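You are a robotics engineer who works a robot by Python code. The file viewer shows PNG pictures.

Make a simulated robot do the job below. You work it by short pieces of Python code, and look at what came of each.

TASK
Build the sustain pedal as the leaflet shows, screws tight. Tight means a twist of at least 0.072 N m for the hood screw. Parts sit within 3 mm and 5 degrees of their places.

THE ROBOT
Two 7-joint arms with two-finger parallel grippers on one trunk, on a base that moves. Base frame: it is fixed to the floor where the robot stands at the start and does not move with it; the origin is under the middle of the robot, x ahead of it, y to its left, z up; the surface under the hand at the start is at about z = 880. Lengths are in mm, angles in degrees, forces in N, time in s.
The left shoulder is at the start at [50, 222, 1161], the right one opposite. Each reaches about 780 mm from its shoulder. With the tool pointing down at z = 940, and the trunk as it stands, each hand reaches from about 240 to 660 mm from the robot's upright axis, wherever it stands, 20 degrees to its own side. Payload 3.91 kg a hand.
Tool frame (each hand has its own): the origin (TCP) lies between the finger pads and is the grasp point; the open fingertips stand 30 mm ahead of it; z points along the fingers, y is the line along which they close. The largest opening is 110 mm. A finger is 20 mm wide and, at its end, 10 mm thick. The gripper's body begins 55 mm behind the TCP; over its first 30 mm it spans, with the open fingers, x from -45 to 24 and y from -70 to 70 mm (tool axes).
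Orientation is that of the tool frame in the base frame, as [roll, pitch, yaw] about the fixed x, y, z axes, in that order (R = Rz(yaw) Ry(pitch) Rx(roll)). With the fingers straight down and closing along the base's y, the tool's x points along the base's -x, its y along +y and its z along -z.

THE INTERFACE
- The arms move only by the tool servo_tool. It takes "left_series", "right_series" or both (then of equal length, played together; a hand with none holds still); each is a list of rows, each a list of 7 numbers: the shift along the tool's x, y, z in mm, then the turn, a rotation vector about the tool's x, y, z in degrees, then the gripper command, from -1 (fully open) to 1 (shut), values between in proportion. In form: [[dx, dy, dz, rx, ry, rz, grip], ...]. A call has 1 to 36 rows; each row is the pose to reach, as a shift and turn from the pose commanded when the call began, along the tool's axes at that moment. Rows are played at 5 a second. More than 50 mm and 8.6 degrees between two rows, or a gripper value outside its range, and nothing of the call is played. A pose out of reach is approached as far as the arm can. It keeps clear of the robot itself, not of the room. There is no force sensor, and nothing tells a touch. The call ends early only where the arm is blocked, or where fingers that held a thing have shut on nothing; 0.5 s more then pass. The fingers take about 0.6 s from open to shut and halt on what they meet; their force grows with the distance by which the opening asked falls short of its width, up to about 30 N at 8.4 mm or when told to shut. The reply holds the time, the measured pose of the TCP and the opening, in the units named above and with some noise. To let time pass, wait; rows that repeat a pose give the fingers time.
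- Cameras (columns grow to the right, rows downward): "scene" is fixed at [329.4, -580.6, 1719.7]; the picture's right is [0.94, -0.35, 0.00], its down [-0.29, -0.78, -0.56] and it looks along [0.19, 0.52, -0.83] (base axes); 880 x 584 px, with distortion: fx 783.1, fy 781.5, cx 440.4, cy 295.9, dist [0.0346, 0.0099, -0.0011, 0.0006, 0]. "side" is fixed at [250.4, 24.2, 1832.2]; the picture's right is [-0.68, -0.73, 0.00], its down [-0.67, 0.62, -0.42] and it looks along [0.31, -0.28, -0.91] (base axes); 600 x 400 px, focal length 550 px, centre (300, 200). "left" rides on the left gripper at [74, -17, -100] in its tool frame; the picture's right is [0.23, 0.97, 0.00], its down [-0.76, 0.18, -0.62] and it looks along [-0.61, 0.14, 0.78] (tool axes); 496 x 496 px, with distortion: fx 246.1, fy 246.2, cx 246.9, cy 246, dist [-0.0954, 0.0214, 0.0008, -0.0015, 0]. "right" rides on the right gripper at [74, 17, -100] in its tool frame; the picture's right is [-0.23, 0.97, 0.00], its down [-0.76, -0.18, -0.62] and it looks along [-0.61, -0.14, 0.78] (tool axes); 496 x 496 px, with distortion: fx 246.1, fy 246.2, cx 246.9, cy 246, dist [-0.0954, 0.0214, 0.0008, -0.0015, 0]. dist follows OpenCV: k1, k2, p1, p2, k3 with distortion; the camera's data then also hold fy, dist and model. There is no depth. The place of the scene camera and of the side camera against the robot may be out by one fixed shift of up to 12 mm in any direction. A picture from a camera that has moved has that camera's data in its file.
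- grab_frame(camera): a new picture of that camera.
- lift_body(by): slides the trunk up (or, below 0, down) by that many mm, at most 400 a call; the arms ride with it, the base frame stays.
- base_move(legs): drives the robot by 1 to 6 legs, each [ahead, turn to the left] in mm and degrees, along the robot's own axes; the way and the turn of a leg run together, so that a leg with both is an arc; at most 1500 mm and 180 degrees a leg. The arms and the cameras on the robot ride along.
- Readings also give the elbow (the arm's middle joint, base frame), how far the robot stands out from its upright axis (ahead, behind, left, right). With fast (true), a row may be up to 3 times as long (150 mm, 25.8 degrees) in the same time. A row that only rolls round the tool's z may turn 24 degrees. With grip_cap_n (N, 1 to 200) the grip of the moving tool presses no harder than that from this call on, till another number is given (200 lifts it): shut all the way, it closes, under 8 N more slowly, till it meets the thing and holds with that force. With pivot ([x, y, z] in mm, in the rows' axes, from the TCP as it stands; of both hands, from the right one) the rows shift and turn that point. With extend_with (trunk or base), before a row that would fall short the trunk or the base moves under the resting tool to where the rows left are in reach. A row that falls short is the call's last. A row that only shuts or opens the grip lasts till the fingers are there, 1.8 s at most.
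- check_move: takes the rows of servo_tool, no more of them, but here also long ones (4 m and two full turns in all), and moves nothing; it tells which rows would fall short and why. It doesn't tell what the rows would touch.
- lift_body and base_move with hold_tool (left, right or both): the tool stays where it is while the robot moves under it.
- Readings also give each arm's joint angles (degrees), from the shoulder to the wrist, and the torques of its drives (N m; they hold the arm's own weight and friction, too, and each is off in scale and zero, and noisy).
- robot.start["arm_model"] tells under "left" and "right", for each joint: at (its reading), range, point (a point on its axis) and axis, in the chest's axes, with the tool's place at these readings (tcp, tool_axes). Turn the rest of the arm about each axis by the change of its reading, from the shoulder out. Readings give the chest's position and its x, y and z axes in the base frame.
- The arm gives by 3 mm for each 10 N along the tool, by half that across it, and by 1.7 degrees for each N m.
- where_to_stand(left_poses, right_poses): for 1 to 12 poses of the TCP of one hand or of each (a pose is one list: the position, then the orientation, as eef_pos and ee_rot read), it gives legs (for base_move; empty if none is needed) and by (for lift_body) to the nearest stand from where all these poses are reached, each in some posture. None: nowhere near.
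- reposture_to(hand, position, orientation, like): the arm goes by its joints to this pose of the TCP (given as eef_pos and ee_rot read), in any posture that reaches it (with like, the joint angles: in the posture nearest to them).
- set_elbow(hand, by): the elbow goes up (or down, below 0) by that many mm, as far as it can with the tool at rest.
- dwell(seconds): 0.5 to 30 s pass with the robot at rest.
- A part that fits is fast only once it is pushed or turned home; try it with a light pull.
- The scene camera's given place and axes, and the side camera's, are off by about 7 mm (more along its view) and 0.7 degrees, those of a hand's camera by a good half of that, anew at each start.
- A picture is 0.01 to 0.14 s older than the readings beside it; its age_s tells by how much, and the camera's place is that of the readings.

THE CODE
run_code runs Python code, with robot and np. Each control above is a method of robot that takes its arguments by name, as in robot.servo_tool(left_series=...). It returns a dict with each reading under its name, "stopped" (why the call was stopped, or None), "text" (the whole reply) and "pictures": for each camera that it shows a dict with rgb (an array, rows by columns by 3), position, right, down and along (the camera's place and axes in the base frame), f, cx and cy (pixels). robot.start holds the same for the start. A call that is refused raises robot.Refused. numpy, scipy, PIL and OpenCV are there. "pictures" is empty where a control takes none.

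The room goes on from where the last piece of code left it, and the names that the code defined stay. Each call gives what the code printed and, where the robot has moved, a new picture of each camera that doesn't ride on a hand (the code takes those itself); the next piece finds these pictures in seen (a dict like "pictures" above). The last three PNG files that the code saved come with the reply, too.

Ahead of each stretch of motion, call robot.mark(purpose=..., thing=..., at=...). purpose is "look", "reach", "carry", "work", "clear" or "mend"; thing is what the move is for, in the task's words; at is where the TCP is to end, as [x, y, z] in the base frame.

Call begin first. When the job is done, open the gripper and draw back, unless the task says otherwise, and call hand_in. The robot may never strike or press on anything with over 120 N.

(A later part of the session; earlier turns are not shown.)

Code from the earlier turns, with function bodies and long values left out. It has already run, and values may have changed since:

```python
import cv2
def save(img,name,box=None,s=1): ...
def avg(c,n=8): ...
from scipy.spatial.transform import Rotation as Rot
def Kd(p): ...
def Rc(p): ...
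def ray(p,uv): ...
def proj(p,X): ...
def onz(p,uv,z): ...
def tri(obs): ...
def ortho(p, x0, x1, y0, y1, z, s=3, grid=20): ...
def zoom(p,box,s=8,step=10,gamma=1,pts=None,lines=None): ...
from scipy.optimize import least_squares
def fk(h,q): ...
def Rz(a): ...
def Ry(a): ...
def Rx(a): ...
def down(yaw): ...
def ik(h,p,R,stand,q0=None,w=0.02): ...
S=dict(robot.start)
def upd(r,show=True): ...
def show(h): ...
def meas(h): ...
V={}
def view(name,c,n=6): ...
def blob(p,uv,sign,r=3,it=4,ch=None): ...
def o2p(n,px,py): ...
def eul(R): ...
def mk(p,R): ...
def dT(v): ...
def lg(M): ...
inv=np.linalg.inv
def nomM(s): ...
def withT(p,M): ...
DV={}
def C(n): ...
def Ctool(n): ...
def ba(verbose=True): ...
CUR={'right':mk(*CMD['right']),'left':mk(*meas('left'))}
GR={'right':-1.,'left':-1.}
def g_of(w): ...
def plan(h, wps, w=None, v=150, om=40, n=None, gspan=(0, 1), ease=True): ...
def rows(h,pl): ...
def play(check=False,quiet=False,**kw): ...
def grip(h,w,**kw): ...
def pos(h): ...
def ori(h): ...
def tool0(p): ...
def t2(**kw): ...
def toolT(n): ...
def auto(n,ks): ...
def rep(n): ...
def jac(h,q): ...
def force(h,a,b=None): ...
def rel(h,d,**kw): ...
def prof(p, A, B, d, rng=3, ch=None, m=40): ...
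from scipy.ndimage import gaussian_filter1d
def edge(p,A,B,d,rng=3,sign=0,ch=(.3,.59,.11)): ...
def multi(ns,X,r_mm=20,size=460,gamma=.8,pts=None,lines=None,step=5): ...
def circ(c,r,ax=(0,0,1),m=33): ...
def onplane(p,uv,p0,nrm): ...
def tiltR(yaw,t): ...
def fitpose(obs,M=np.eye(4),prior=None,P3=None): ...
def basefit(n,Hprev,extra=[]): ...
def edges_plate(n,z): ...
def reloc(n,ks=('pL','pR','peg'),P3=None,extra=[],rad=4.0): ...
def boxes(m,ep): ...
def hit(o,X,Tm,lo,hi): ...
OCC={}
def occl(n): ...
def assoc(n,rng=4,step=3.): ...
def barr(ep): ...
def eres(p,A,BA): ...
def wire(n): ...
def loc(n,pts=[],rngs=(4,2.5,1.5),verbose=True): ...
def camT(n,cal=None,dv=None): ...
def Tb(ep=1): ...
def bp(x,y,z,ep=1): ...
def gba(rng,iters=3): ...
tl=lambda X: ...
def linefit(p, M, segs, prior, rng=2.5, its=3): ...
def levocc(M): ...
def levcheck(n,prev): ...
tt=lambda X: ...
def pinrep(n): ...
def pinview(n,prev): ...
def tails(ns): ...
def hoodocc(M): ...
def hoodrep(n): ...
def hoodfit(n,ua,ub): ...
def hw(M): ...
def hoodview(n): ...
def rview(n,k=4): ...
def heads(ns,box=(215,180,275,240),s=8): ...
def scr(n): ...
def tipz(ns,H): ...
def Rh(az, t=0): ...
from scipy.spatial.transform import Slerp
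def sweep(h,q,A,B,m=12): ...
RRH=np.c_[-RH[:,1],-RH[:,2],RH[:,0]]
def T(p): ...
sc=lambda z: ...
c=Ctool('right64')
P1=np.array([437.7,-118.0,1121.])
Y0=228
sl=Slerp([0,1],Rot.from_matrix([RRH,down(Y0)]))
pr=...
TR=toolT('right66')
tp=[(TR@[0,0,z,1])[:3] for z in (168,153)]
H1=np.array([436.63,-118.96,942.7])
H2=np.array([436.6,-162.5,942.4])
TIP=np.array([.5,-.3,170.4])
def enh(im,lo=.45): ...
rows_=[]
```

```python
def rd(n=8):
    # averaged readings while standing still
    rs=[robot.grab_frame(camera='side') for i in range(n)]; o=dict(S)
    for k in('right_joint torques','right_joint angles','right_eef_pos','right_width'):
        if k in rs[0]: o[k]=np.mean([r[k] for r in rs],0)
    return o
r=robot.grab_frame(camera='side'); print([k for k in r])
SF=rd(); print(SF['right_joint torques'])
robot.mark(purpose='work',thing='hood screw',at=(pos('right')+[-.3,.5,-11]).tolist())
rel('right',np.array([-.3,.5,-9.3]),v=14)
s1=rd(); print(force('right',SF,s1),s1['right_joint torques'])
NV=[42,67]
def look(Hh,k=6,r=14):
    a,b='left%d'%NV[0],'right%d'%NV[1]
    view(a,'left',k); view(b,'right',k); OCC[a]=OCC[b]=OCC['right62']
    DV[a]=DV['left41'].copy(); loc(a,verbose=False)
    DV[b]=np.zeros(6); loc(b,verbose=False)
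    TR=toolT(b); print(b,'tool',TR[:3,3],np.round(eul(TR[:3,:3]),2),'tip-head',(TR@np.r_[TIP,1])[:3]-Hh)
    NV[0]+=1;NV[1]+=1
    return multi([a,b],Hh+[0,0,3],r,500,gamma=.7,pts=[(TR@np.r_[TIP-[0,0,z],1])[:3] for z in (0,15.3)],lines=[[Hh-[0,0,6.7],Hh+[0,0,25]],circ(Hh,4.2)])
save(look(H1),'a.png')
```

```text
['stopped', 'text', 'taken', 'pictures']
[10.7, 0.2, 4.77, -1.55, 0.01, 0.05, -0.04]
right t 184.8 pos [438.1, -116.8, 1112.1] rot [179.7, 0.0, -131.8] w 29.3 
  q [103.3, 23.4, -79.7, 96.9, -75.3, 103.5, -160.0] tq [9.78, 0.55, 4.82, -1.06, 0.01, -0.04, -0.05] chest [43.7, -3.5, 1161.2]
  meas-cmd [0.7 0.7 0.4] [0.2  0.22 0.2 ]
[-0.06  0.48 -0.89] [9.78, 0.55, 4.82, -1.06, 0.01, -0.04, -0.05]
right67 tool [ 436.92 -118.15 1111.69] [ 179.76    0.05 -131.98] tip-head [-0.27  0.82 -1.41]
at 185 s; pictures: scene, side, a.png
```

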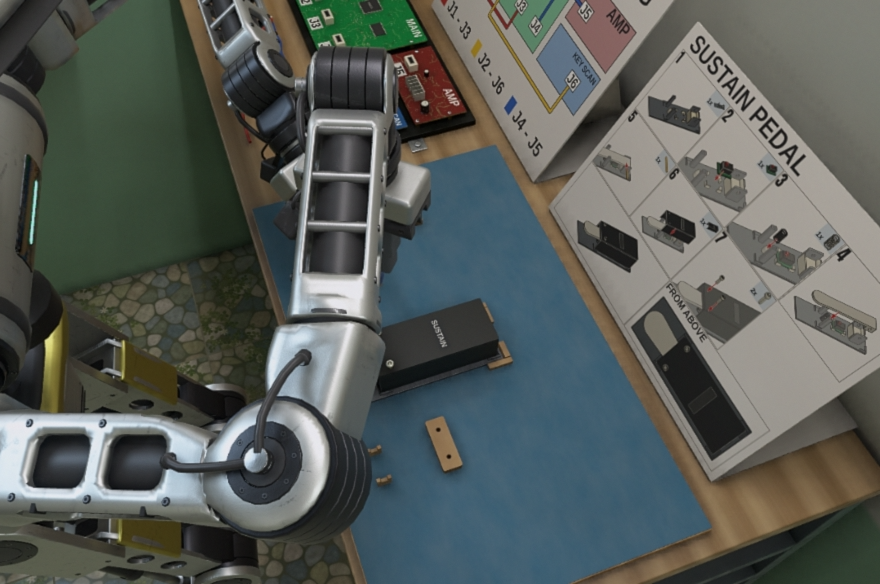

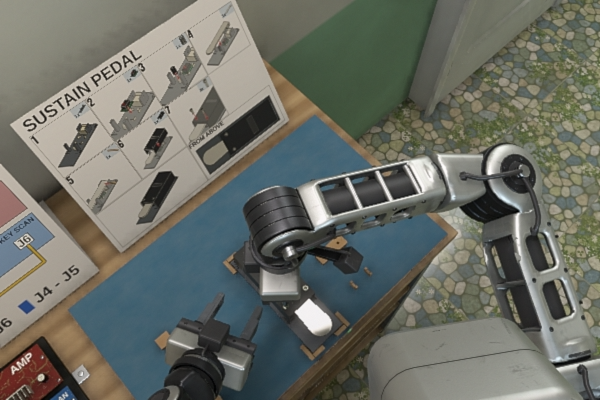

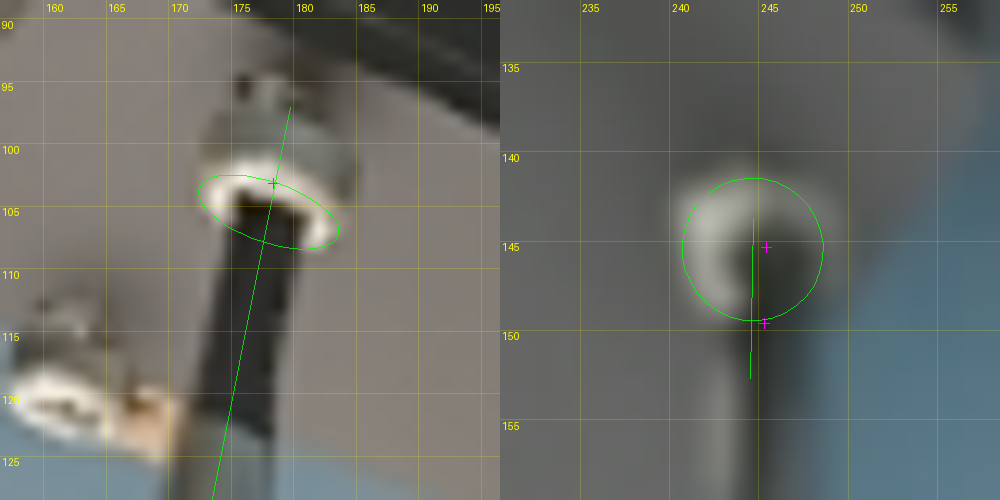

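```python
YAW=[228.]
def tipc(): return (CUR['right']@np.r_[TIP,1])[:3]
def twist(y1,d=(0,0,0),step=20,pre=None):
    # rows: turn about the vertical through the tip to yaw y1 while the tip shifts by d
    t0=tipc(); y0=YAW[0]; out=[]
    def P(t,y): R=down(y); return (mk(t-R@TIP,R),GR['right'])
    if pre is not None:
        for q in pre: out.append(P(t0+q,y0))
        t0=t0+pre[-1]
    n=int(np.ceil(abs(y1-y0)/step))+1
    w=np.ones(n); w[0]=w[-1]=.5; u=np.cumsum(w)/w.sum()
    for a in u: out.append(P(t0+np.array(d)*a,y0+(y1-y0)*a))
    return out
pl=twist(108,d=(0,0,-.4),pre=[np.array([.1,-.3,-1.]),np.array([.1,-.5,-2.])])
play(right=pl); YAW[0]=108
print(force('right',SF))
save(look(H1),'a.png')
```

```text
right t 187.2 pos [436.4, -118.9, 1110.8] rot [-179.9, -0.2, 107.7] w 29.3 
  q [111.6, 24.5, -90.4, 97.4, -69.1, 95.8, -42.2] tq [9.54, 0.72, 3.9, -1.81, -0.43, -0.11, 0.02] chest [43.4, -3.4, 1161.4]
  meas-cmd [-1.43  0.06  1.5 ] [ 0.16  0.16 -0.3 ]
[ 2.44 -0.23 -3.03]
right68 tool [ 437.12 -119.14 1109.75] [-179.92   -0.11  107.76] tip-head [-0.26  0.44 -3.35]
at 187 s; pictures: scene, side, a.png
```

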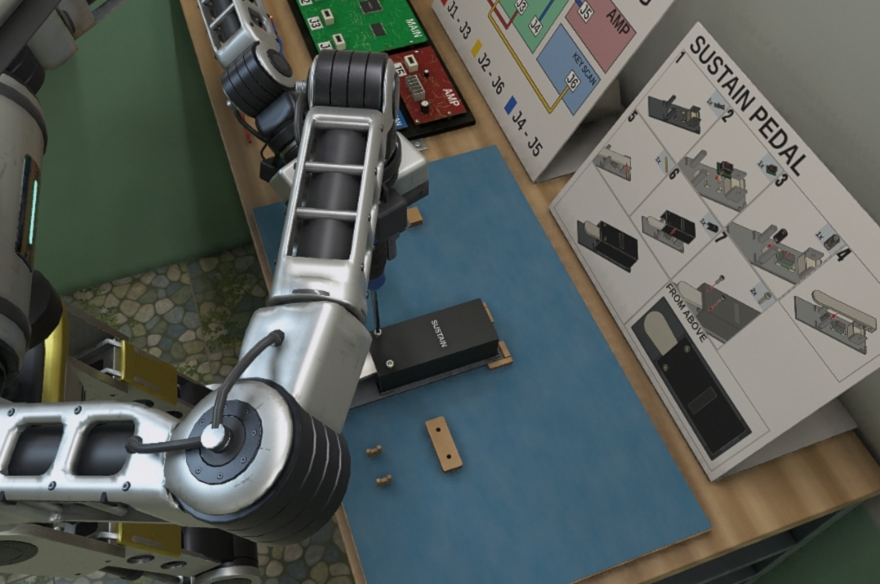

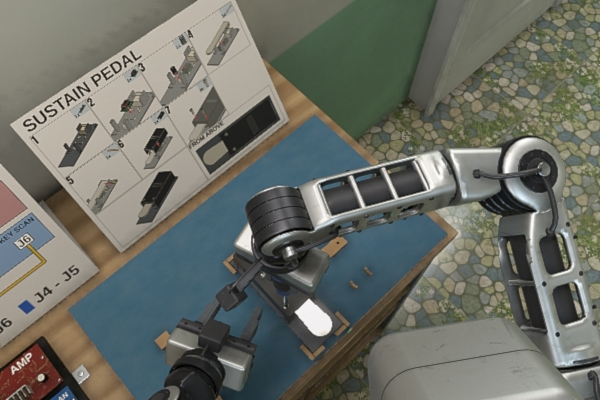

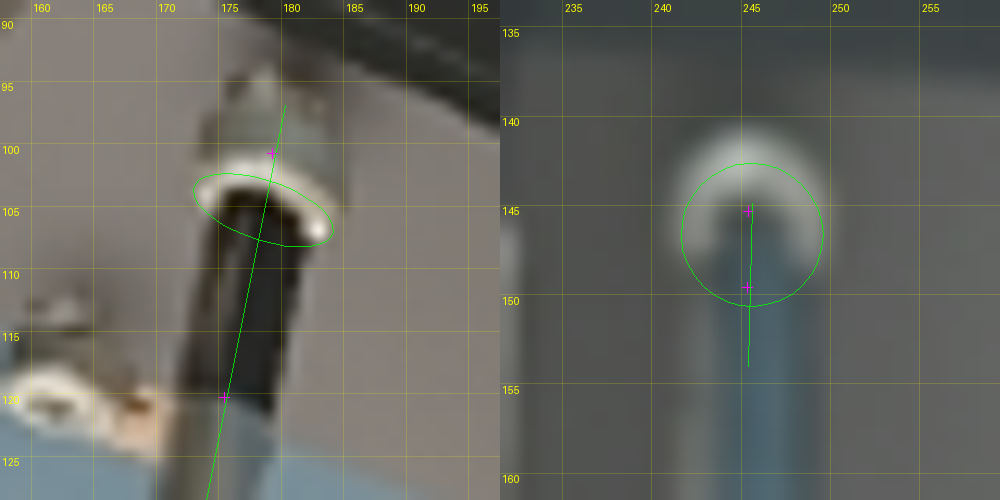

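```python
play(right=twist(-60,d=(0,0,-.5))); YAW[0]=-60
print(force('right',SF))
save(look(H1),'a.png')
```

```text
right t 189.6 pos [437.2, -117.8, 1110.3] rot [-179.9, 0.0, -60.0] w 29.3 
  q [130.0, 20.7, -113.3, 97.8, -53.7, 79.9, 117.5] tq [8.09, 0.36, 2.96, -3.02, -0.21, 0.15, 0.02] chest [43.3, -3.3, 1161.3]
  meas-cmd [0.32 0.49 1.5 ] [ 0.05 -0.09 -0.  ]
[ 1.93 -1.57 -3.45]
right69 tool [ 436.44 -118.98 1109.28] [-179.92    0.01  -59.94] tip-head [ 0.51 -0.18 -3.82]
at 190 s; pictures: scene, side, a.png
```

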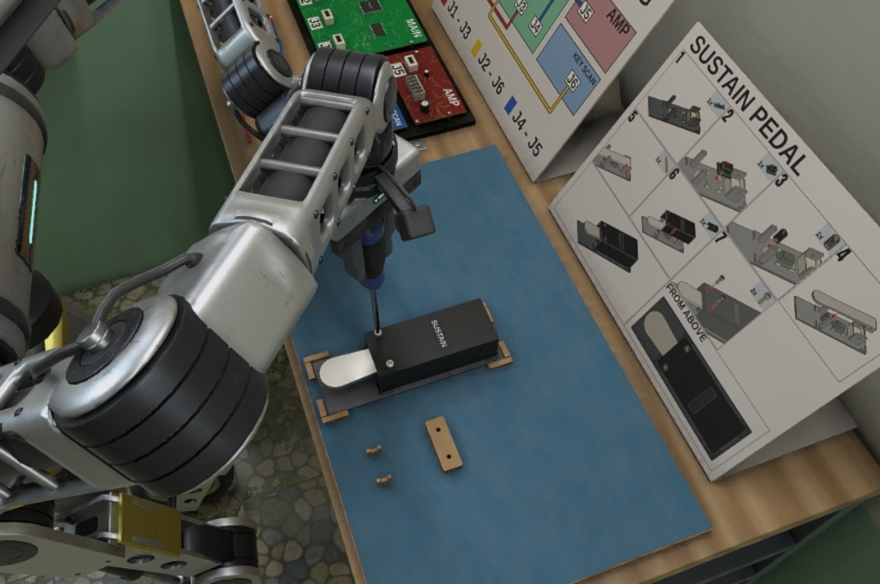

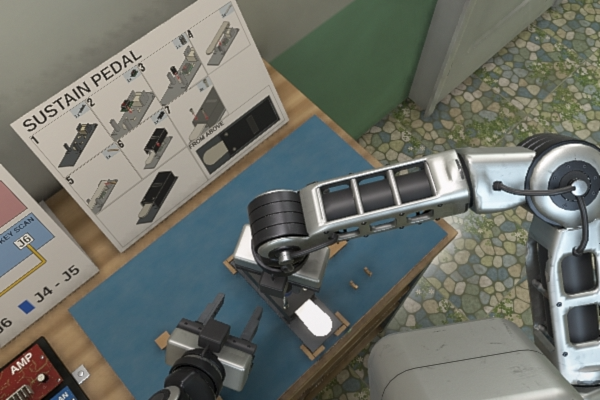

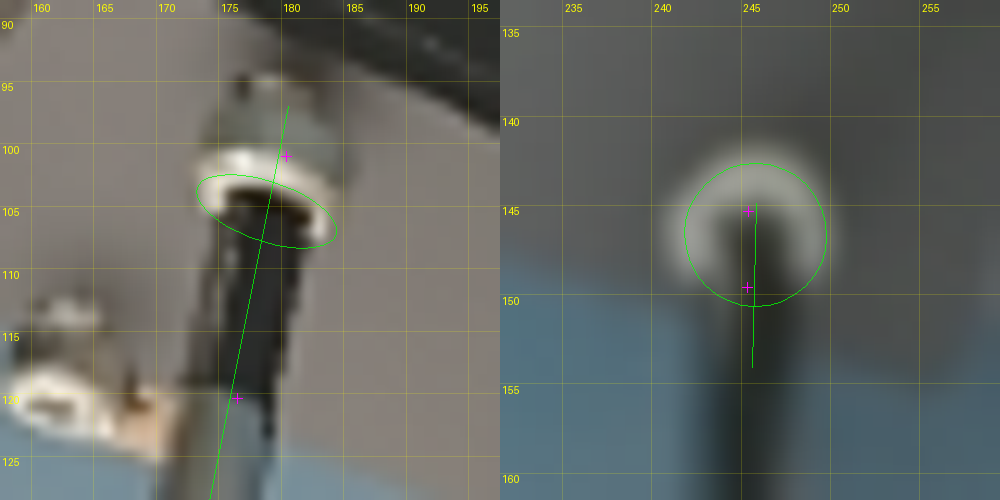

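```python
def headz(n,Hh):
    p=C(n); d=p['position']-Hh; d[2]=0; d/=np.linalg.norm(d); t=np.array([-d[1],d[0],0])
    zs=np.arange(936,946,.05); prof_=0
    for a in np.radians(np.arange(-40,41,10)):
        X=np.array([np.r_[(Hh+4.0*(np.cos(a)*d+np.sin(a)*t))[:2],z] for z in zs]); uv=proj(p,X).astype(np.float32)
        prof_=prof_+cv2.remap(p['rgb'].astype(np.float32).mean(2),uv[None,:,0],uv[None,:,1],cv2.INTER_CUBIC)[0]/9
    g=gaussian_filter1d(prof_,5,order=1); return round(float(zs[np.argmax(g)]),2)
print([(n,headz(n,H1),headz(n,H2)) for n in('left41','left42','left43','left44')])
def rewind(y1,up=6.5,down_=None,step=23.5):
    t0=tipc(); y0=YAW[0]; out=[]
    def P(t,y): R=down(y); return (mk(t-R@TIP,R),GR['right'])
    U=np.array([0,0,up]); out+=[P(t0+U*.55,y0),P(t0+U,y0)]
    n=int(np.ceil(abs(y1-y0)/step))+1; w=np.ones(n); w[0]=w[-1]=.5; u=np.cumsum(w)/w.sum()
    out+=[P(t0+U,y0+(y1-y0)*a) for a in u]
    e=np.zeros(3) if down_ is None else np.array(down_)
    out+=[P(t0+e+U*.6,y1),P(t0+e+U*.25,y1),P(t0+e,y1)]
    return out
play(right=rewind(212)); YAW[0]=212
print(force('right',SF))
save(look(H1),'a.png'); print(headz('left%d'%(NV[0]-1),H1))
```

```text
[('left41', 941.65, 941.75), ('left42', 941.6, 941.8), ('left43', 941.6, 941.7), ('left44', 941.1, 941.65)]
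NOT PLAYED right hand would fall short: row 11, 12, 13, 14, 15, 16, 17, 18 (row 11: joint 3, 7 at its end (1 is at the shoulder); short by 1.0 mm and 85.0 degrees; another posture of the arm reaches the last pose; with extend_with the robot looks for a place from which the rows are in reach)
Traceback (most recent call last):
  File "code113", line 18, in <module>
    play(right=rewind(212)); YAW[0]=212
    ~~~~^^^^^^^^^^^^^^^^^^^
  File "code13", line 37, in play
    if 'would fall short' in c['text']: print('NOT PLAYED',c['text']); raise RuntimeError('short')
                                                                       ^^^^^^^^^^^^^^^^^^^^^^^^^^^
RuntimeError: short
at 190 s; pictures: scene, side
```

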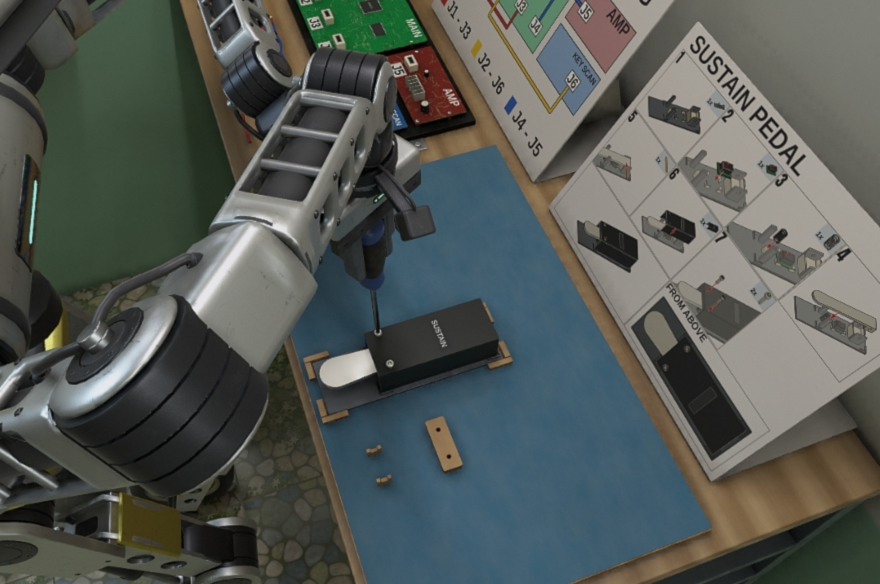

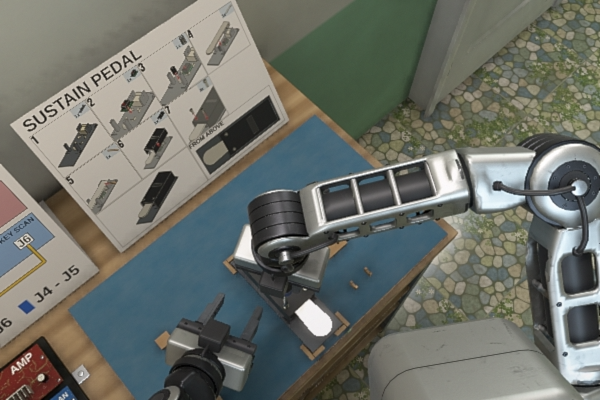

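```python
rows0=rows
def rows(h,pl):
    rr=np.array(rows0(h,pl),float); prev=np.zeros(3)
    for r in rr:
        v=r[3:6]; a=np.linalg.norm(v)
        if a>1e-6:
            alt=v*(a-360)/a
            if np.linalg.norm(alt-prev)<np.linalg.norm(v-prev): r[3:6]=alt
        prev=r[3:6].copy()
    return rr.tolist()
pl=rewind(212); print(np.round(rows('right',pl),1)); play(right=pl,check=True)
```

```text
[[   0.    -0.    -3.6    0.     0.    -0.     1. ]
 [   0.    -0.    -6.5    0.     0.    -0.     1. ]
 [   0.1    0.1   -6.5    0.     0.   -11.3    1. ]
 [   0.3    0.2   -6.5    0.     0.   -34.     1. ]
 [   0.5    0.3   -6.5    0.     0.   -56.7    1. ]
 [   0.7    0.2   -6.5    0.     0.   -79.3    1. ]
 [   0.9    0.1   -6.5    0.     0.  -102.     1. ]
 [   1.    -0.1   -6.5    0.     0.  -124.7    1. ]
 [   1.1   -0.3   -6.5    0.     0.  -147.3    1. ]
 [   1.    -0.5   -6.5    0.     0.  -170.     1. ]
 [   0.9   -0.7   -6.5    0.     0.  -192.7    1. ]
 [   0.7   -0.8   -6.5    0.     0.  -215.3    1. ]
 [   0.5   -0.9   -6.5   -0.     0.  -238.     1. ]
 [   0.3   -0.8   -6.5   -0.     0.  -260.7    1. ]
 [   0.2   -0.8   -6.5    0.     0.  -272.     1. ]
 [   0.2   -0.8   -3.9    0.     0.  -272.     1. ]
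 [   0.2   -0.8   -1.6    0.     0.  -272.     1. ]
 [   0.2   -0.8    0.     0.     0.  -272.     1. ]]
18 every row is in reach
at 190 s; pictures: scene, side
```

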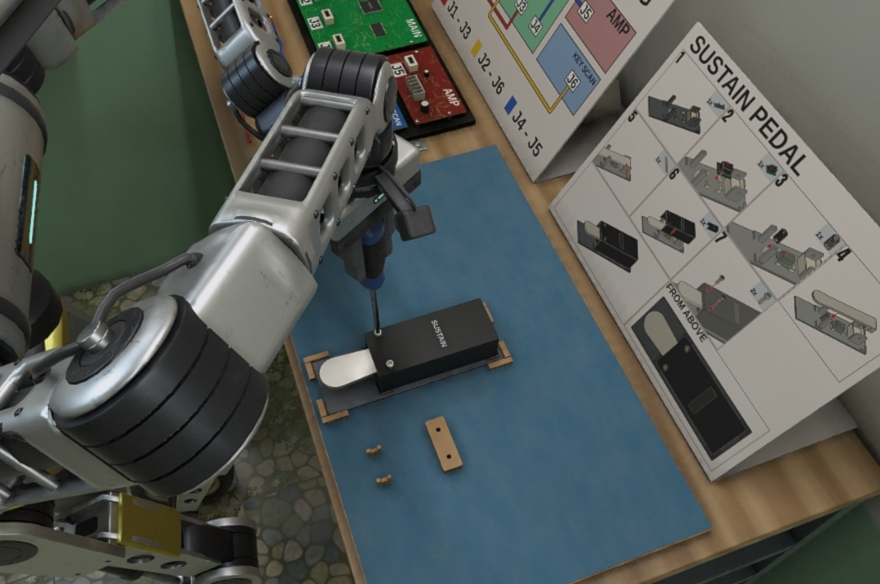

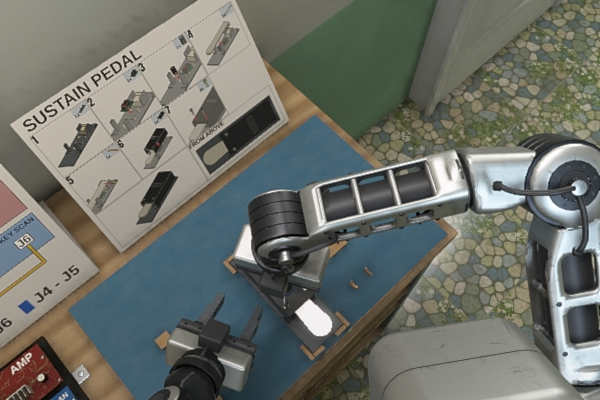

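```python
T_in=tipc().copy()
play(right=pl[:15]); YAW[0]=212
print(force('right',SF)); SF2=dict(S)
save(look(H1),'a.png'); print(headz('left%d'%(NV[0]-1),H1),T_in)
```

```text
right t 193.0 pos [436.9, -117.4, 1116.4] rot [179.9, -0.1, -147.9] w 29.3 
  q [104.1, 23.4, -80.0, 96.8, -74.9, 103.7, -144.2] tq [9.93, 0.57, 4.91, -1.44, 0.0, 0.01, -0.01] chest [43.7, -3.5, 1161.3]
  meas-cmd [-0.75  0.65  1.1 ] [0.03 0.14 0.1 ]
[ 0.08  0.16 -0.31]
right70 tool [ 436.83 -119.16 1115.  ] [-179.97   -0.07 -147.95] tip-head [-0.19 -0.89  1.9 ]
941.2 [ 437.39 -118.57  938.4 ]
at 193 s; pictures: scene, side, a.png
```

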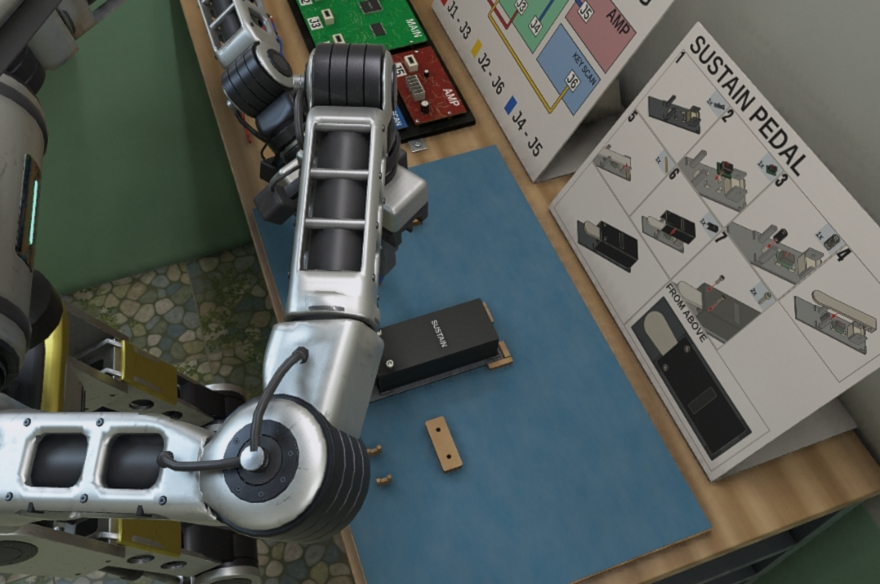

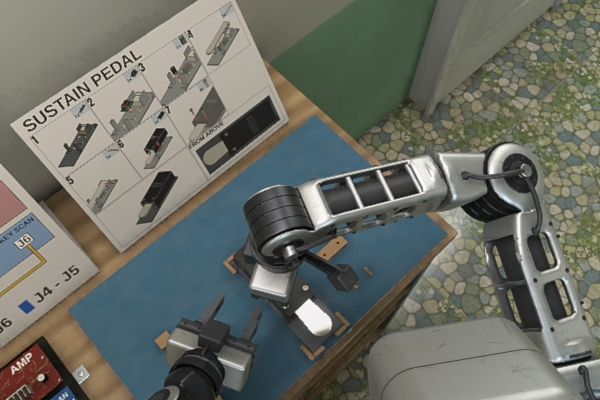

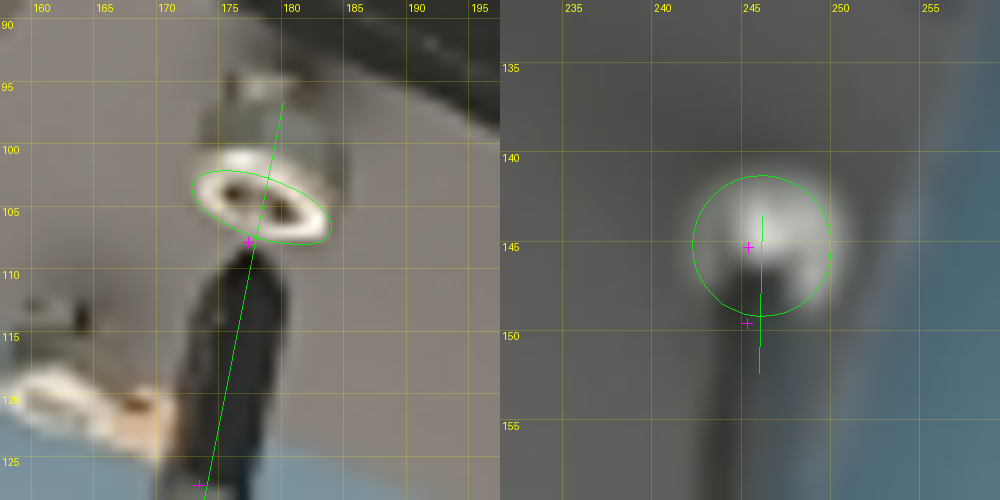

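```python
pl=twist(-60,d=(0,0,-.55),step=21,pre=[np.array([0,.2,-2.6]),np.array([0,.3,-4.9]),np.array([0,.2,-6.5])])
play(right=pl); YAW[0]=-60
print(force('right',SF))
save(look(H1),'a.png'); print(headz('left%d'%(NV[0]-1),H1),headz('left%d'%(NV[0]-1),H2),tipc())
```

```text
right t 196.8 pos [436.4, -117.2, 1109.8] rot [-180.0, 0.1, -60.4] w 29.3 
  q [128.2, 21.4, -111.2, 97.6, -55.3, 81.3, 118.7] tq [8.85, 0.11, 3.14, -2.27, -0.31, -0.08, -0.03] chest [43.4, -3.4, 1161.0]
  meas-cmd [-0.48  0.89  1.55] [ 0.09  0.05 -0.4 ]
[ 2.41 -0.59 -4.27]
right71 tool [ 436.86 -119.47 1108.66] [179.99   0.02 -60.24] tip-head [ 0.69 -0.77 -4.44]
940.5 941.7 [ 437.39 -118.37  937.85]
at 197 s; pictures: scene, side, a.png
```

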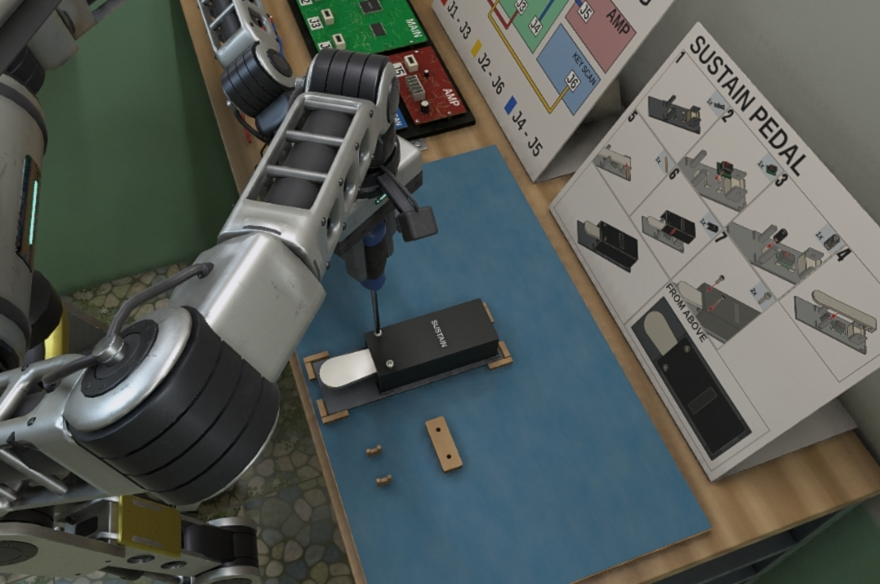

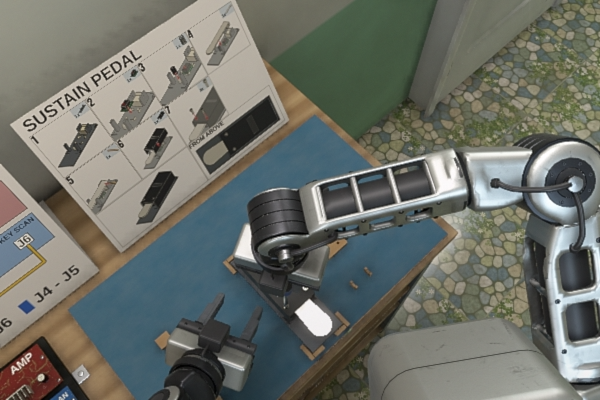

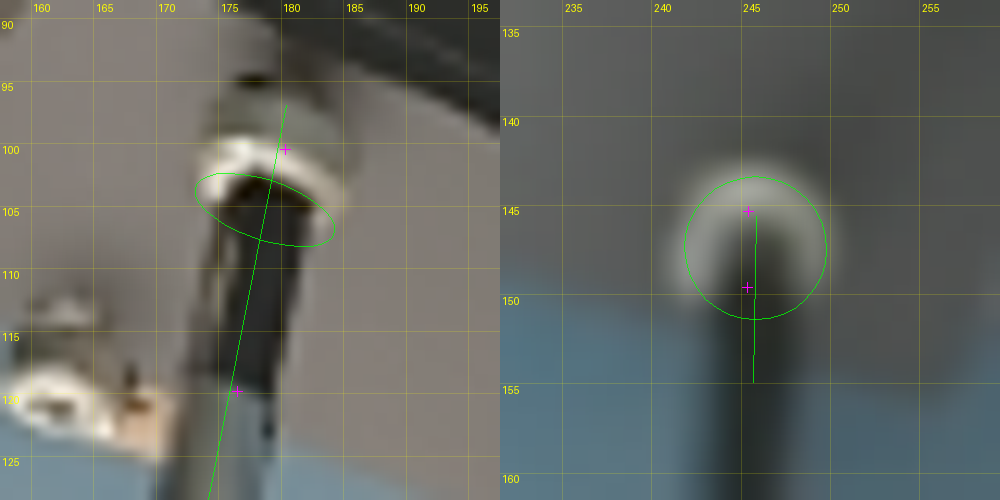

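```python
def cycle(y0=212,y1=-60,dz=-.58,e=(0,0,0),step=21):
    a=rewind(y0,down_=e); keep=(CUR['right'].copy(),YAW[0])
    CUR['right']=a[-1][0]; YAW[0]=y0
    b=twist(y1,d=(0,0,dz),step=step); CUR['right'],YAW[0]=keep
    r=play(right=a+b); YAW[0]=y1
    print(force('right',SF)); return r
def chk(Hh):
    im=look(Hh); n='left%d'%(NV[0]-1); print('heads',headz(n,H1),headz(n,H2),'tipc',tipc())
    h=zoom(V['right%d'%(NV[1]-1)],(180,135,305,301),3,0,.6); h=cv2.resize(h,(375,500))
    save(np.hstack([im,h]),'a.png')
cycle(); chk(H1)
```

```text
right t 203.6 pos [436.5, -116.9, 1108.5] rot [179.9, 0.3, -60.1] w 29.3 
  q [130.9, 20.2, -114.9, 97.6, -52.5, 78.8, 116.7] tq [9.16, 0.93, 3.48, -3.06, -0.42, -0.05, 0.0] chest [43.5, -3.5, 1161.8]
  meas-cmd [-0.38  1.19  0.83] [ 0.21  0.24 -0.1 ]
[ 3.04 -1.24 -1.95]
right72 tool [ 436.71 -119.11 1108.04] [179.93   0.1  -60.04] tip-head [ 0.27 -0.26 -5.06]
heads 939.95 941.6 tipc [ 437.39 -118.37  937.27]
at 204 s; pictures: scene, side, a.png
```

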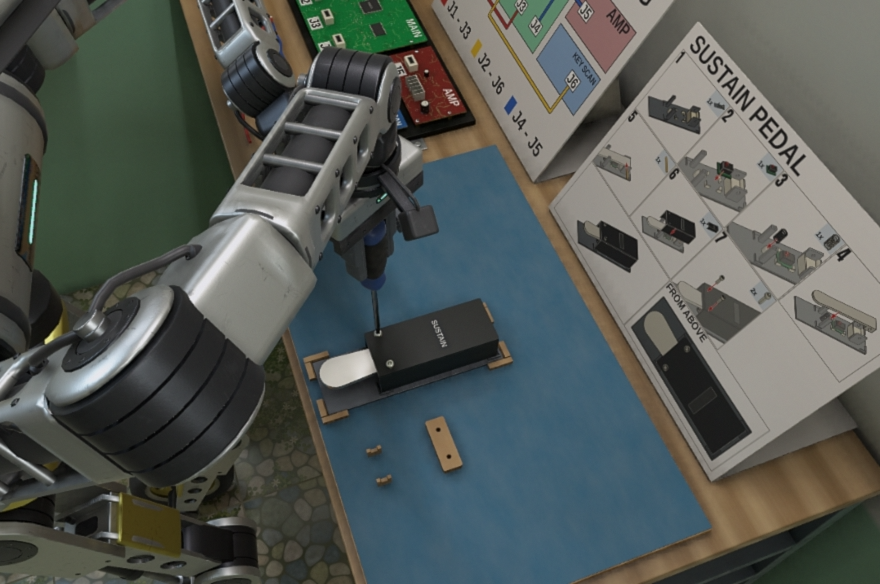

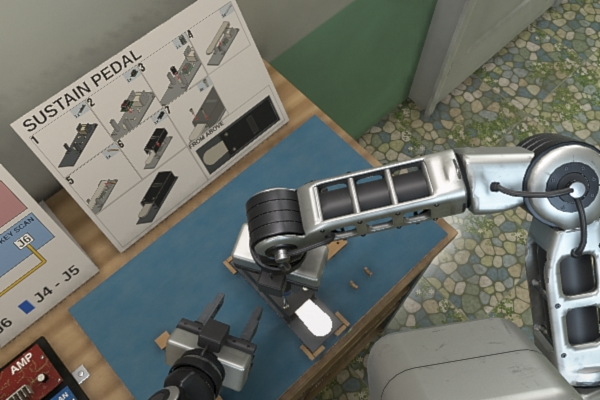

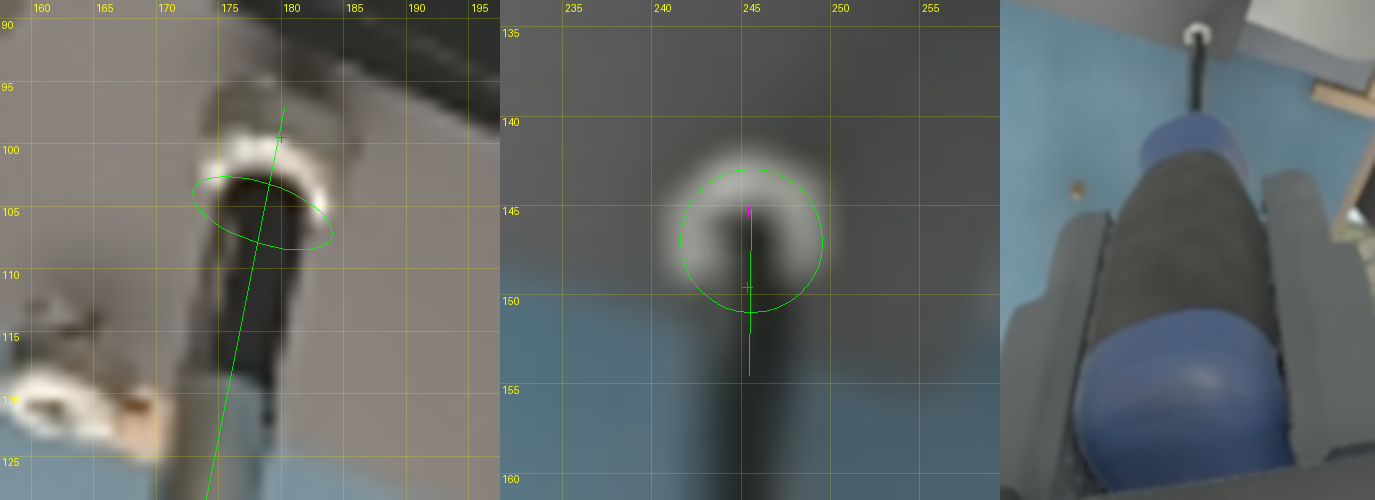

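```python
cycle(y1=60,dz=-.35,e=(0,0,-.2))
tq=S['right_joint torques'][6]; print('tq7',tq)
if abs(tq)<.1:
    play(right=twist(-60,d=(0,0,-.25),step=21)); YAW[0]=-60; print(force('right',SF))
chk(H1)
```

```text
right t 209.5 pos [435.8, -119.7, 1108.2] rot [-179.9, -0.2, 59.8] w 29.3 
  q [115.7, 24.7, -95.7, 98.1, -66.1, 91.7, 4.5] tq [9.02, 0.58, 3.96, -1.76, -0.45, 0.09, 0.0] chest [43.5, -3.3, 1161.2]
  meas-cmd [-1.6  -0.74  1.08] [ 0.22 -0.01 -0.2 ]
[ 2.03 -1.08 -2.93]
tq7 0.0
right t 211.2 pos [436.6, -118.5, 1107.0] rot [-180.0, 0.4, -60.3] w 29.3 
  q [129.2, 21.2, -112.8, 97.6, -54.1, 80.2, 117.6] tq [8.56, 0.07, 2.84, -2.6, -0.3, 0.0, 0.01] chest [43.4, -3.4, 1161.4]
  meas-cmd [-0.28 -0.41  0.13] [ 0.35  0.2  -0.3 ]
[ 2.42 -1.07 -4.41]
right73 tool [ 436.8  -120.06 1107.26] [-179.97    0.23  -60.04] tip-head [ 0.4  -0.76 -5.84]
heads 939.15 941.7 tipc [ 437.39 -118.37  936.47]
at 211 s; pictures: scene, side, a.png
```

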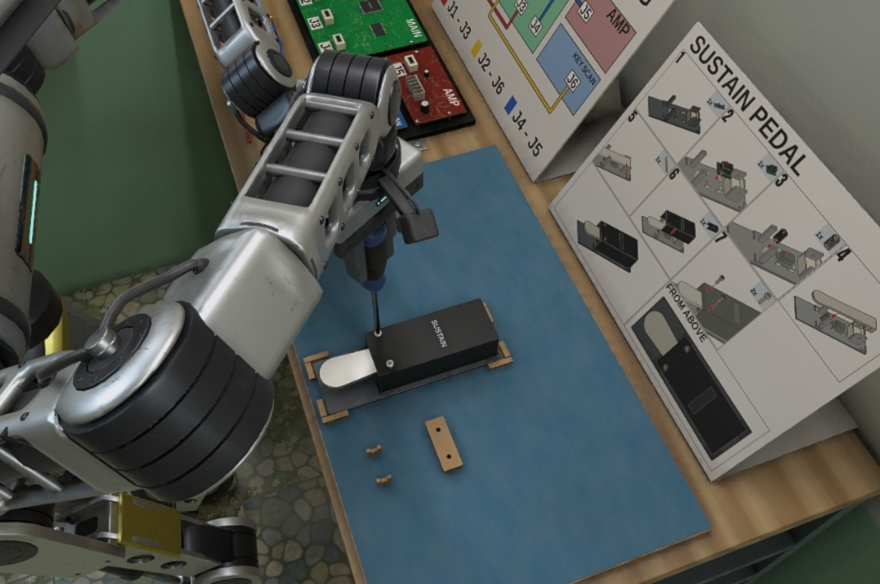

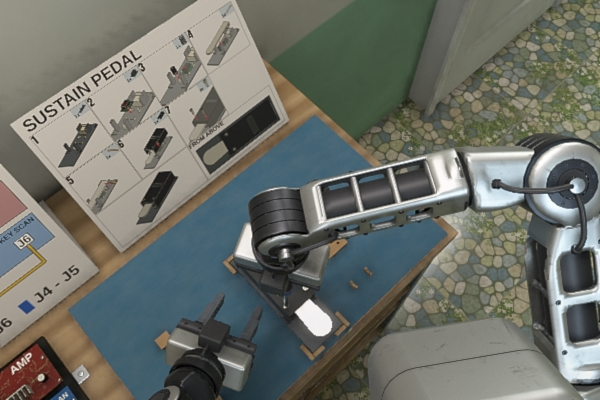

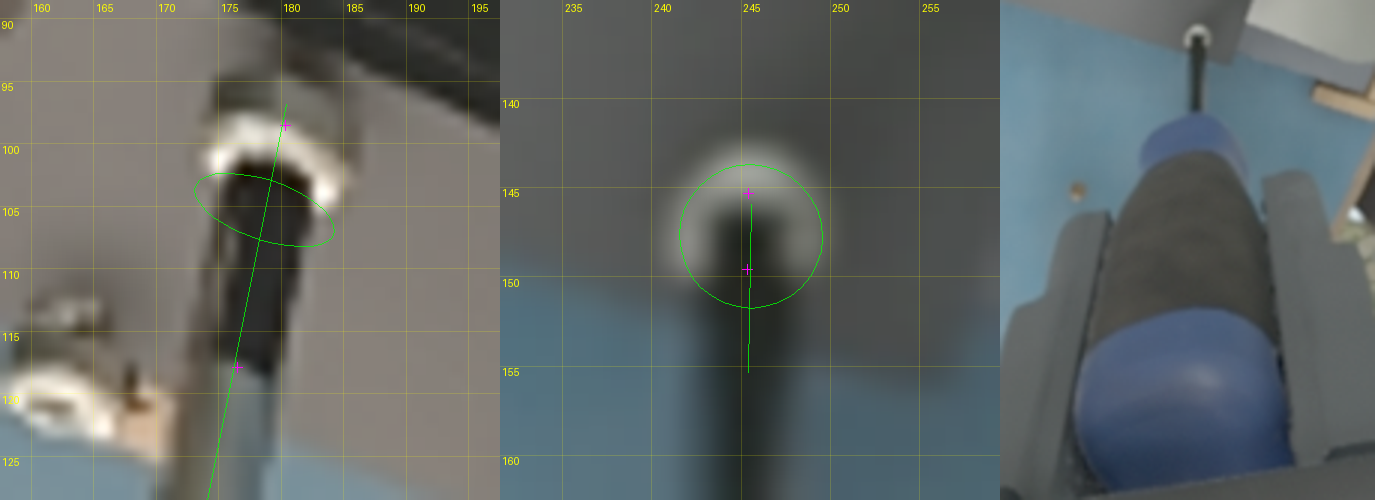

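```python
cycle(y1=165,dz=-.1,e=(0,0,-.4),step=16)
def finish(lim=.12,dy=45,end=-60):
    while abs(S['right_joint torques'][6])<lim and YAW[0]>end+1:
        y=max(end,YAW[0]-dy); r=play(right=twist(y,d=(0,0,-.1*dy/45),step=16),quiet=True); YAW[0]=y
        print(y,'tq7',S['right_joint torques'][6],'F',force('right',SF).round(1),'w',S['right_width'],'z',S['right_eef_pos'][2],S['right_ee_rot'])
        if r['stopped']: break
finish(lim=.09)
chk(H1)
```

```text
right t 216.0 pos [436.5, -118.4, 1110.7] rot [-179.6, 0.1, 165.0] w 29.3 
  q [107.2, 23.7, -84.8, 96.9, -72.9, 100.3, -98.0] tq [7.63, 0.19, 3.14, -0.79, -0.1, -0.42, 0.03] chest [43.9, -2.1, 1161.0]
  meas-cmd [-1.45 -0.19  4.33] [-0.41  0.01 -0.  ]
[ 1.33  1.93 -7.32]
120 tq7 0.01 F [ 1.2  1.4 -7.7] w 29.3 z 1110.5 [-179.7, 0.3, 120.0]
75 tq7 0.02 F [ 3.2  0.1 -7.2] w 29.3 z 1109.4 [-179.8, 0.3, 75.4]
30 tq7 0.04 F [ 2.  -0.3 -8.6] w 29.3 z 1110.8 [-179.3, -0.1, 30.1]
-15 tq7 0.0 F [ 1.9 -1.  -7.6] w 29.3 z 1110.7 [-179.6, 0.2, -14.8]
-60 tq7 0.01 F [ 1.9  0.4 -7.9] w 29.3 z 1110.6 [-179.8, 0.0, -59.9]
right74 tool [ 437.48 -119.65 1109.29] [-179.83   -0.05  -59.76] tip-head [ 1.85 -0.83 -3.81]
heads 938.65 941.6 tipc [ 437.39 -118.37  935.47]
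at 222 s; pictures: scene, side, a.png
```

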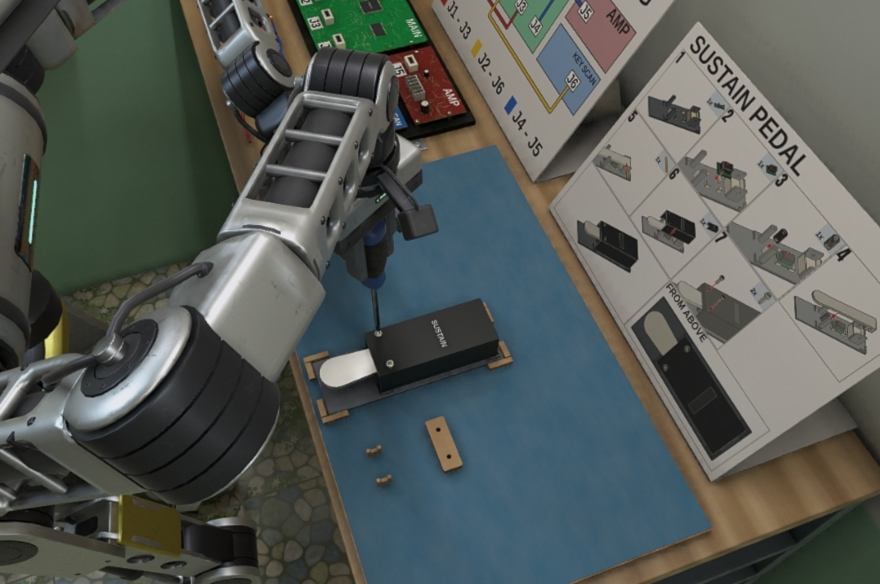

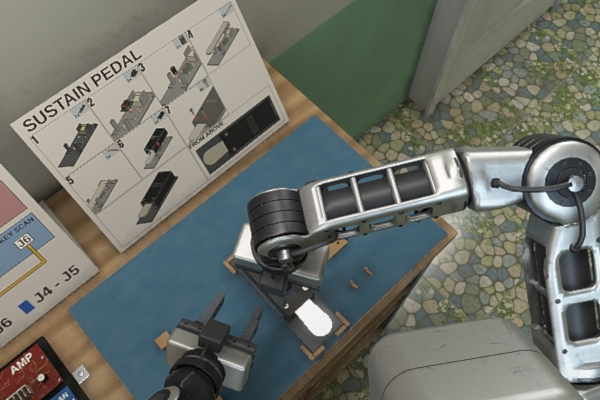

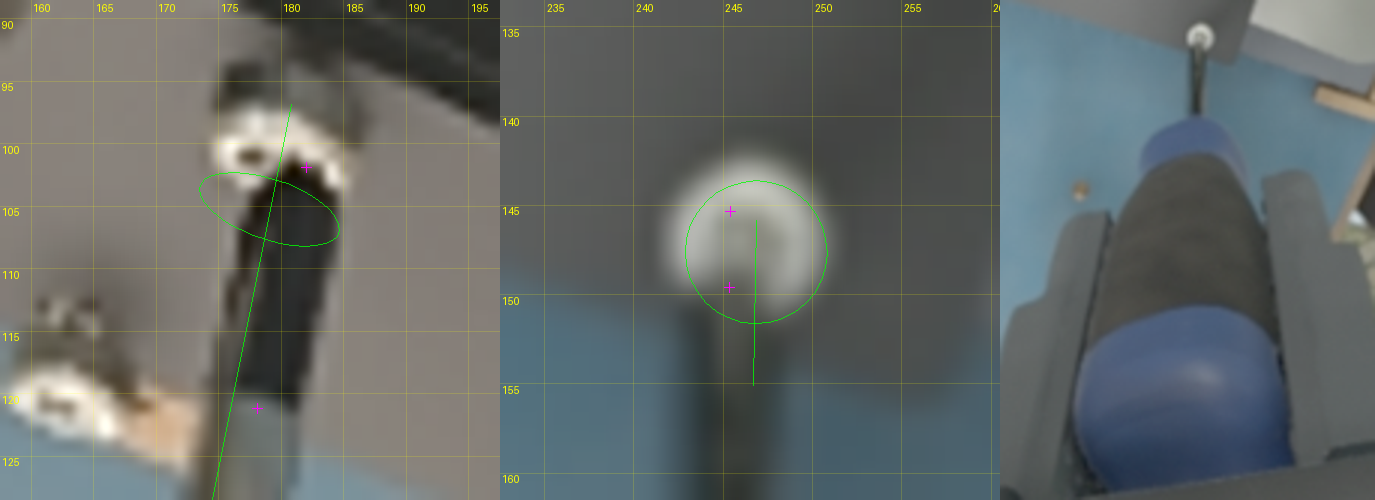

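```python
pl=rewind(212,up=7.0)
play(right=pl[:-3]); YAW[0]=212
print(force('right',SF))
chk(H1)
def tiplat(n,Hh,z0,z1):
    # lateral offset (mm) of the dark tip's middle from the screw's axis, in the left view
    p=C(n); d=p['position']-Hh; d[2]=0; d/=np.linalg.norm(d); t=np.array([d[1],-d[0],0]); out=[]
    for z in np.arange(z0,z1,2.):
        o=np.arange(-7,7,.05); X=np.array([[np.r_[(Hh+a*t)[:2],z+dz] for a in o] for dz in np.linspace(-1,1,5)]); uv=proj(p,X).astype(np.float32)
        g=cv2.remap(p['rgb'].astype(np.float32).mean(2),uv[...,0],uv[...,1],cv2.INTER_CUBIC).mean(0); g=gaussian_filter1d(g,6,order=1)
        a,b=o[np.argmin(g)],o[np.argmax(g)]; out.append((z,(a+b)/2,b-a))
    return t,np.array(out)
print(tiplat('left%d'%(NV[0]-1),H1,946,958)); print(tiplat('left45',H1,948,960))
```

```text
right t 225.1 pos [438.5, -118.5, 1113.1] rot [179.8, 0.0, -148.1] w 29.3 
  q [105.5, 23.9, -82.4, 97.0, -73.8, 101.6, -144.6] tq [9.94, -0.13, 5.09, -1.22, -0.05, -0.02, -0.03] chest [43.4, -2.8, 1162.1]
  meas-cmd [ 0.85 -0.65  0.23] [ 0.17  0.11 -0.1 ]
[ 0.18  0.46 -0.16]
right75 tool [ 437.34 -119.69 1112.15] [ 179.88    0.05 -148.36] tip-head [ 0.39 -0.87 -0.95]
heads 938.7 941.65 tipc [ 437.39 -118.37  942.47]
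(array([0.97, 0.25, 0.  ]), array([[946.  ,   3.7 ,   4.9 ],
       [948.  ,   3.62,   5.25],
       [950.  ,   3.5 ,   5.4 ],
       [952.  ,   3.45,   5.4 ],
       [954.  ,   3.42,   5.35],
       [956.  ,   3.5 ,   5.3 ]]))
(array([0.97, 0.25, 0.  ]), array([[948.  ,   0.25,   4.6 ],
       [950.  ,   0.02,   5.35],
       [952.  ,  -0.03,   5.35],
       [954.  ,  -0.08,   5.45],
       [956.  ,  -0.  ,   5.2 ],
       [958.  ,   0.02,   5.25]]))
at 225 s; pictures: scene, side, a.png
```

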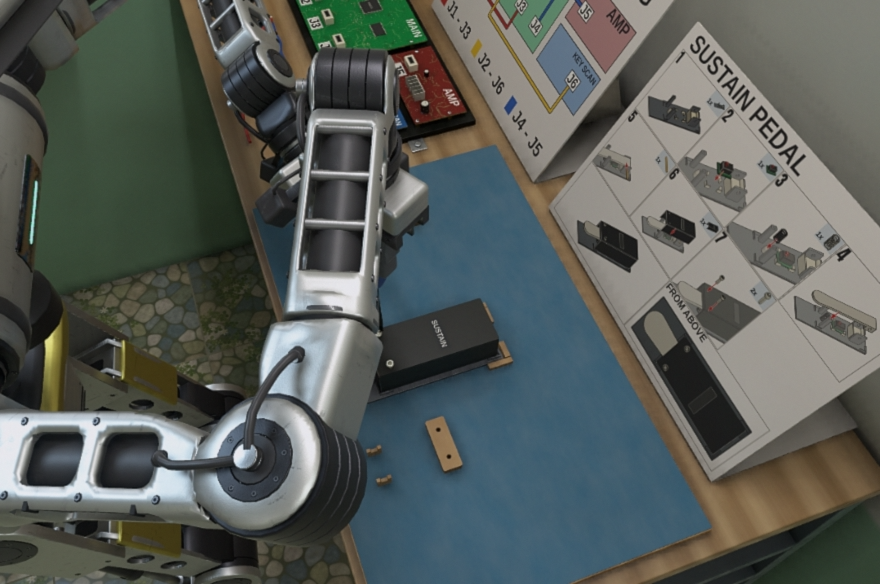

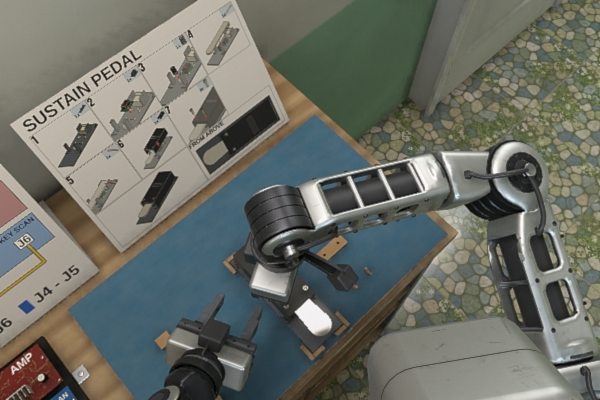

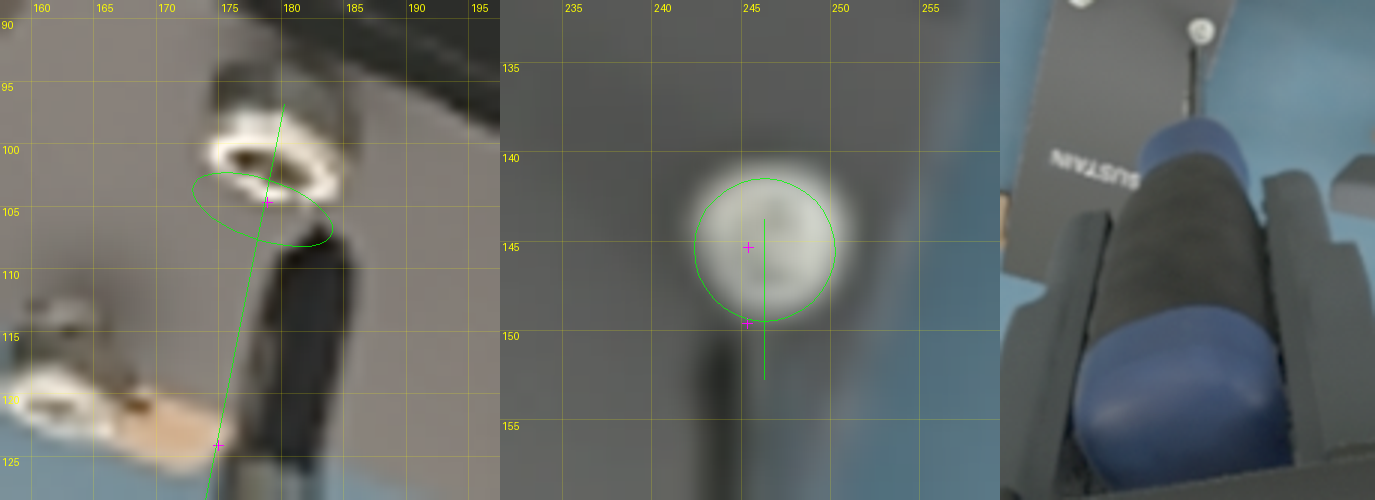

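```python
def neck(n):
    # centre of the blue collar's silhouette in the right view, as an offset in the tool frame
    c=Ctool(n); im=V[n]['rgb'].astype(np.float32); f=(im[...,2]-im[...,1])/(im.sum(2)+1)*300
    out=[]
    for a in np.radians(np.arange(-80,81,10)):
        o=np.arange(8,19,.05); X=np.c_[o*np.cos(a),o*np.sin(a),np.full(len(o),60.)]; uv=proj(c,X).astype(np.float32)
        g=cv2.remap(f,uv[None,:,0],uv[None,:,1],cv2.INTER_CUBIC)[0]; g=gaussian_filter1d(g,8,order=1); out.append(o[np.argmin(g)])
    return np.array(out)
ref=neck('right70'); an=np.radians(np.arange(-80,81,10))
for k in range(65,76):
    e=neck('right%d'%k)-ref; s_=least_squares(lambda x:x[0]*np.cos(an)+x[1]*np.sin(an)-e,[0,0],loss='soft_l1',f_scale=.2); print(k,s_.x,np.abs(s_.fun).mean().round(2))
save(np.hstack([zoom(V['right%d'%k],(220,135,270,200),7,5,.7) for k in(66,70,73,75)]),'a.png')
```

```text
65 [-0.2   0.35] 0.2
66 [0.05 0.03] 0.59
67 [0.04 0.03] 0.61
68 [0.26 0.72] 0.4
69 [-0.01  0.03] 0.27
70 [0. 0.] 0.0
71 [-0.21 -0.16] 0.35
72 [-0.04 -0.19] 0.43
73 [-0.15 -0.2 ] 0.47
74 [-0.89 -0.23] 0.28
75 [-1.   -0.14] 0.17
at 225 s; pictures: a.png
```

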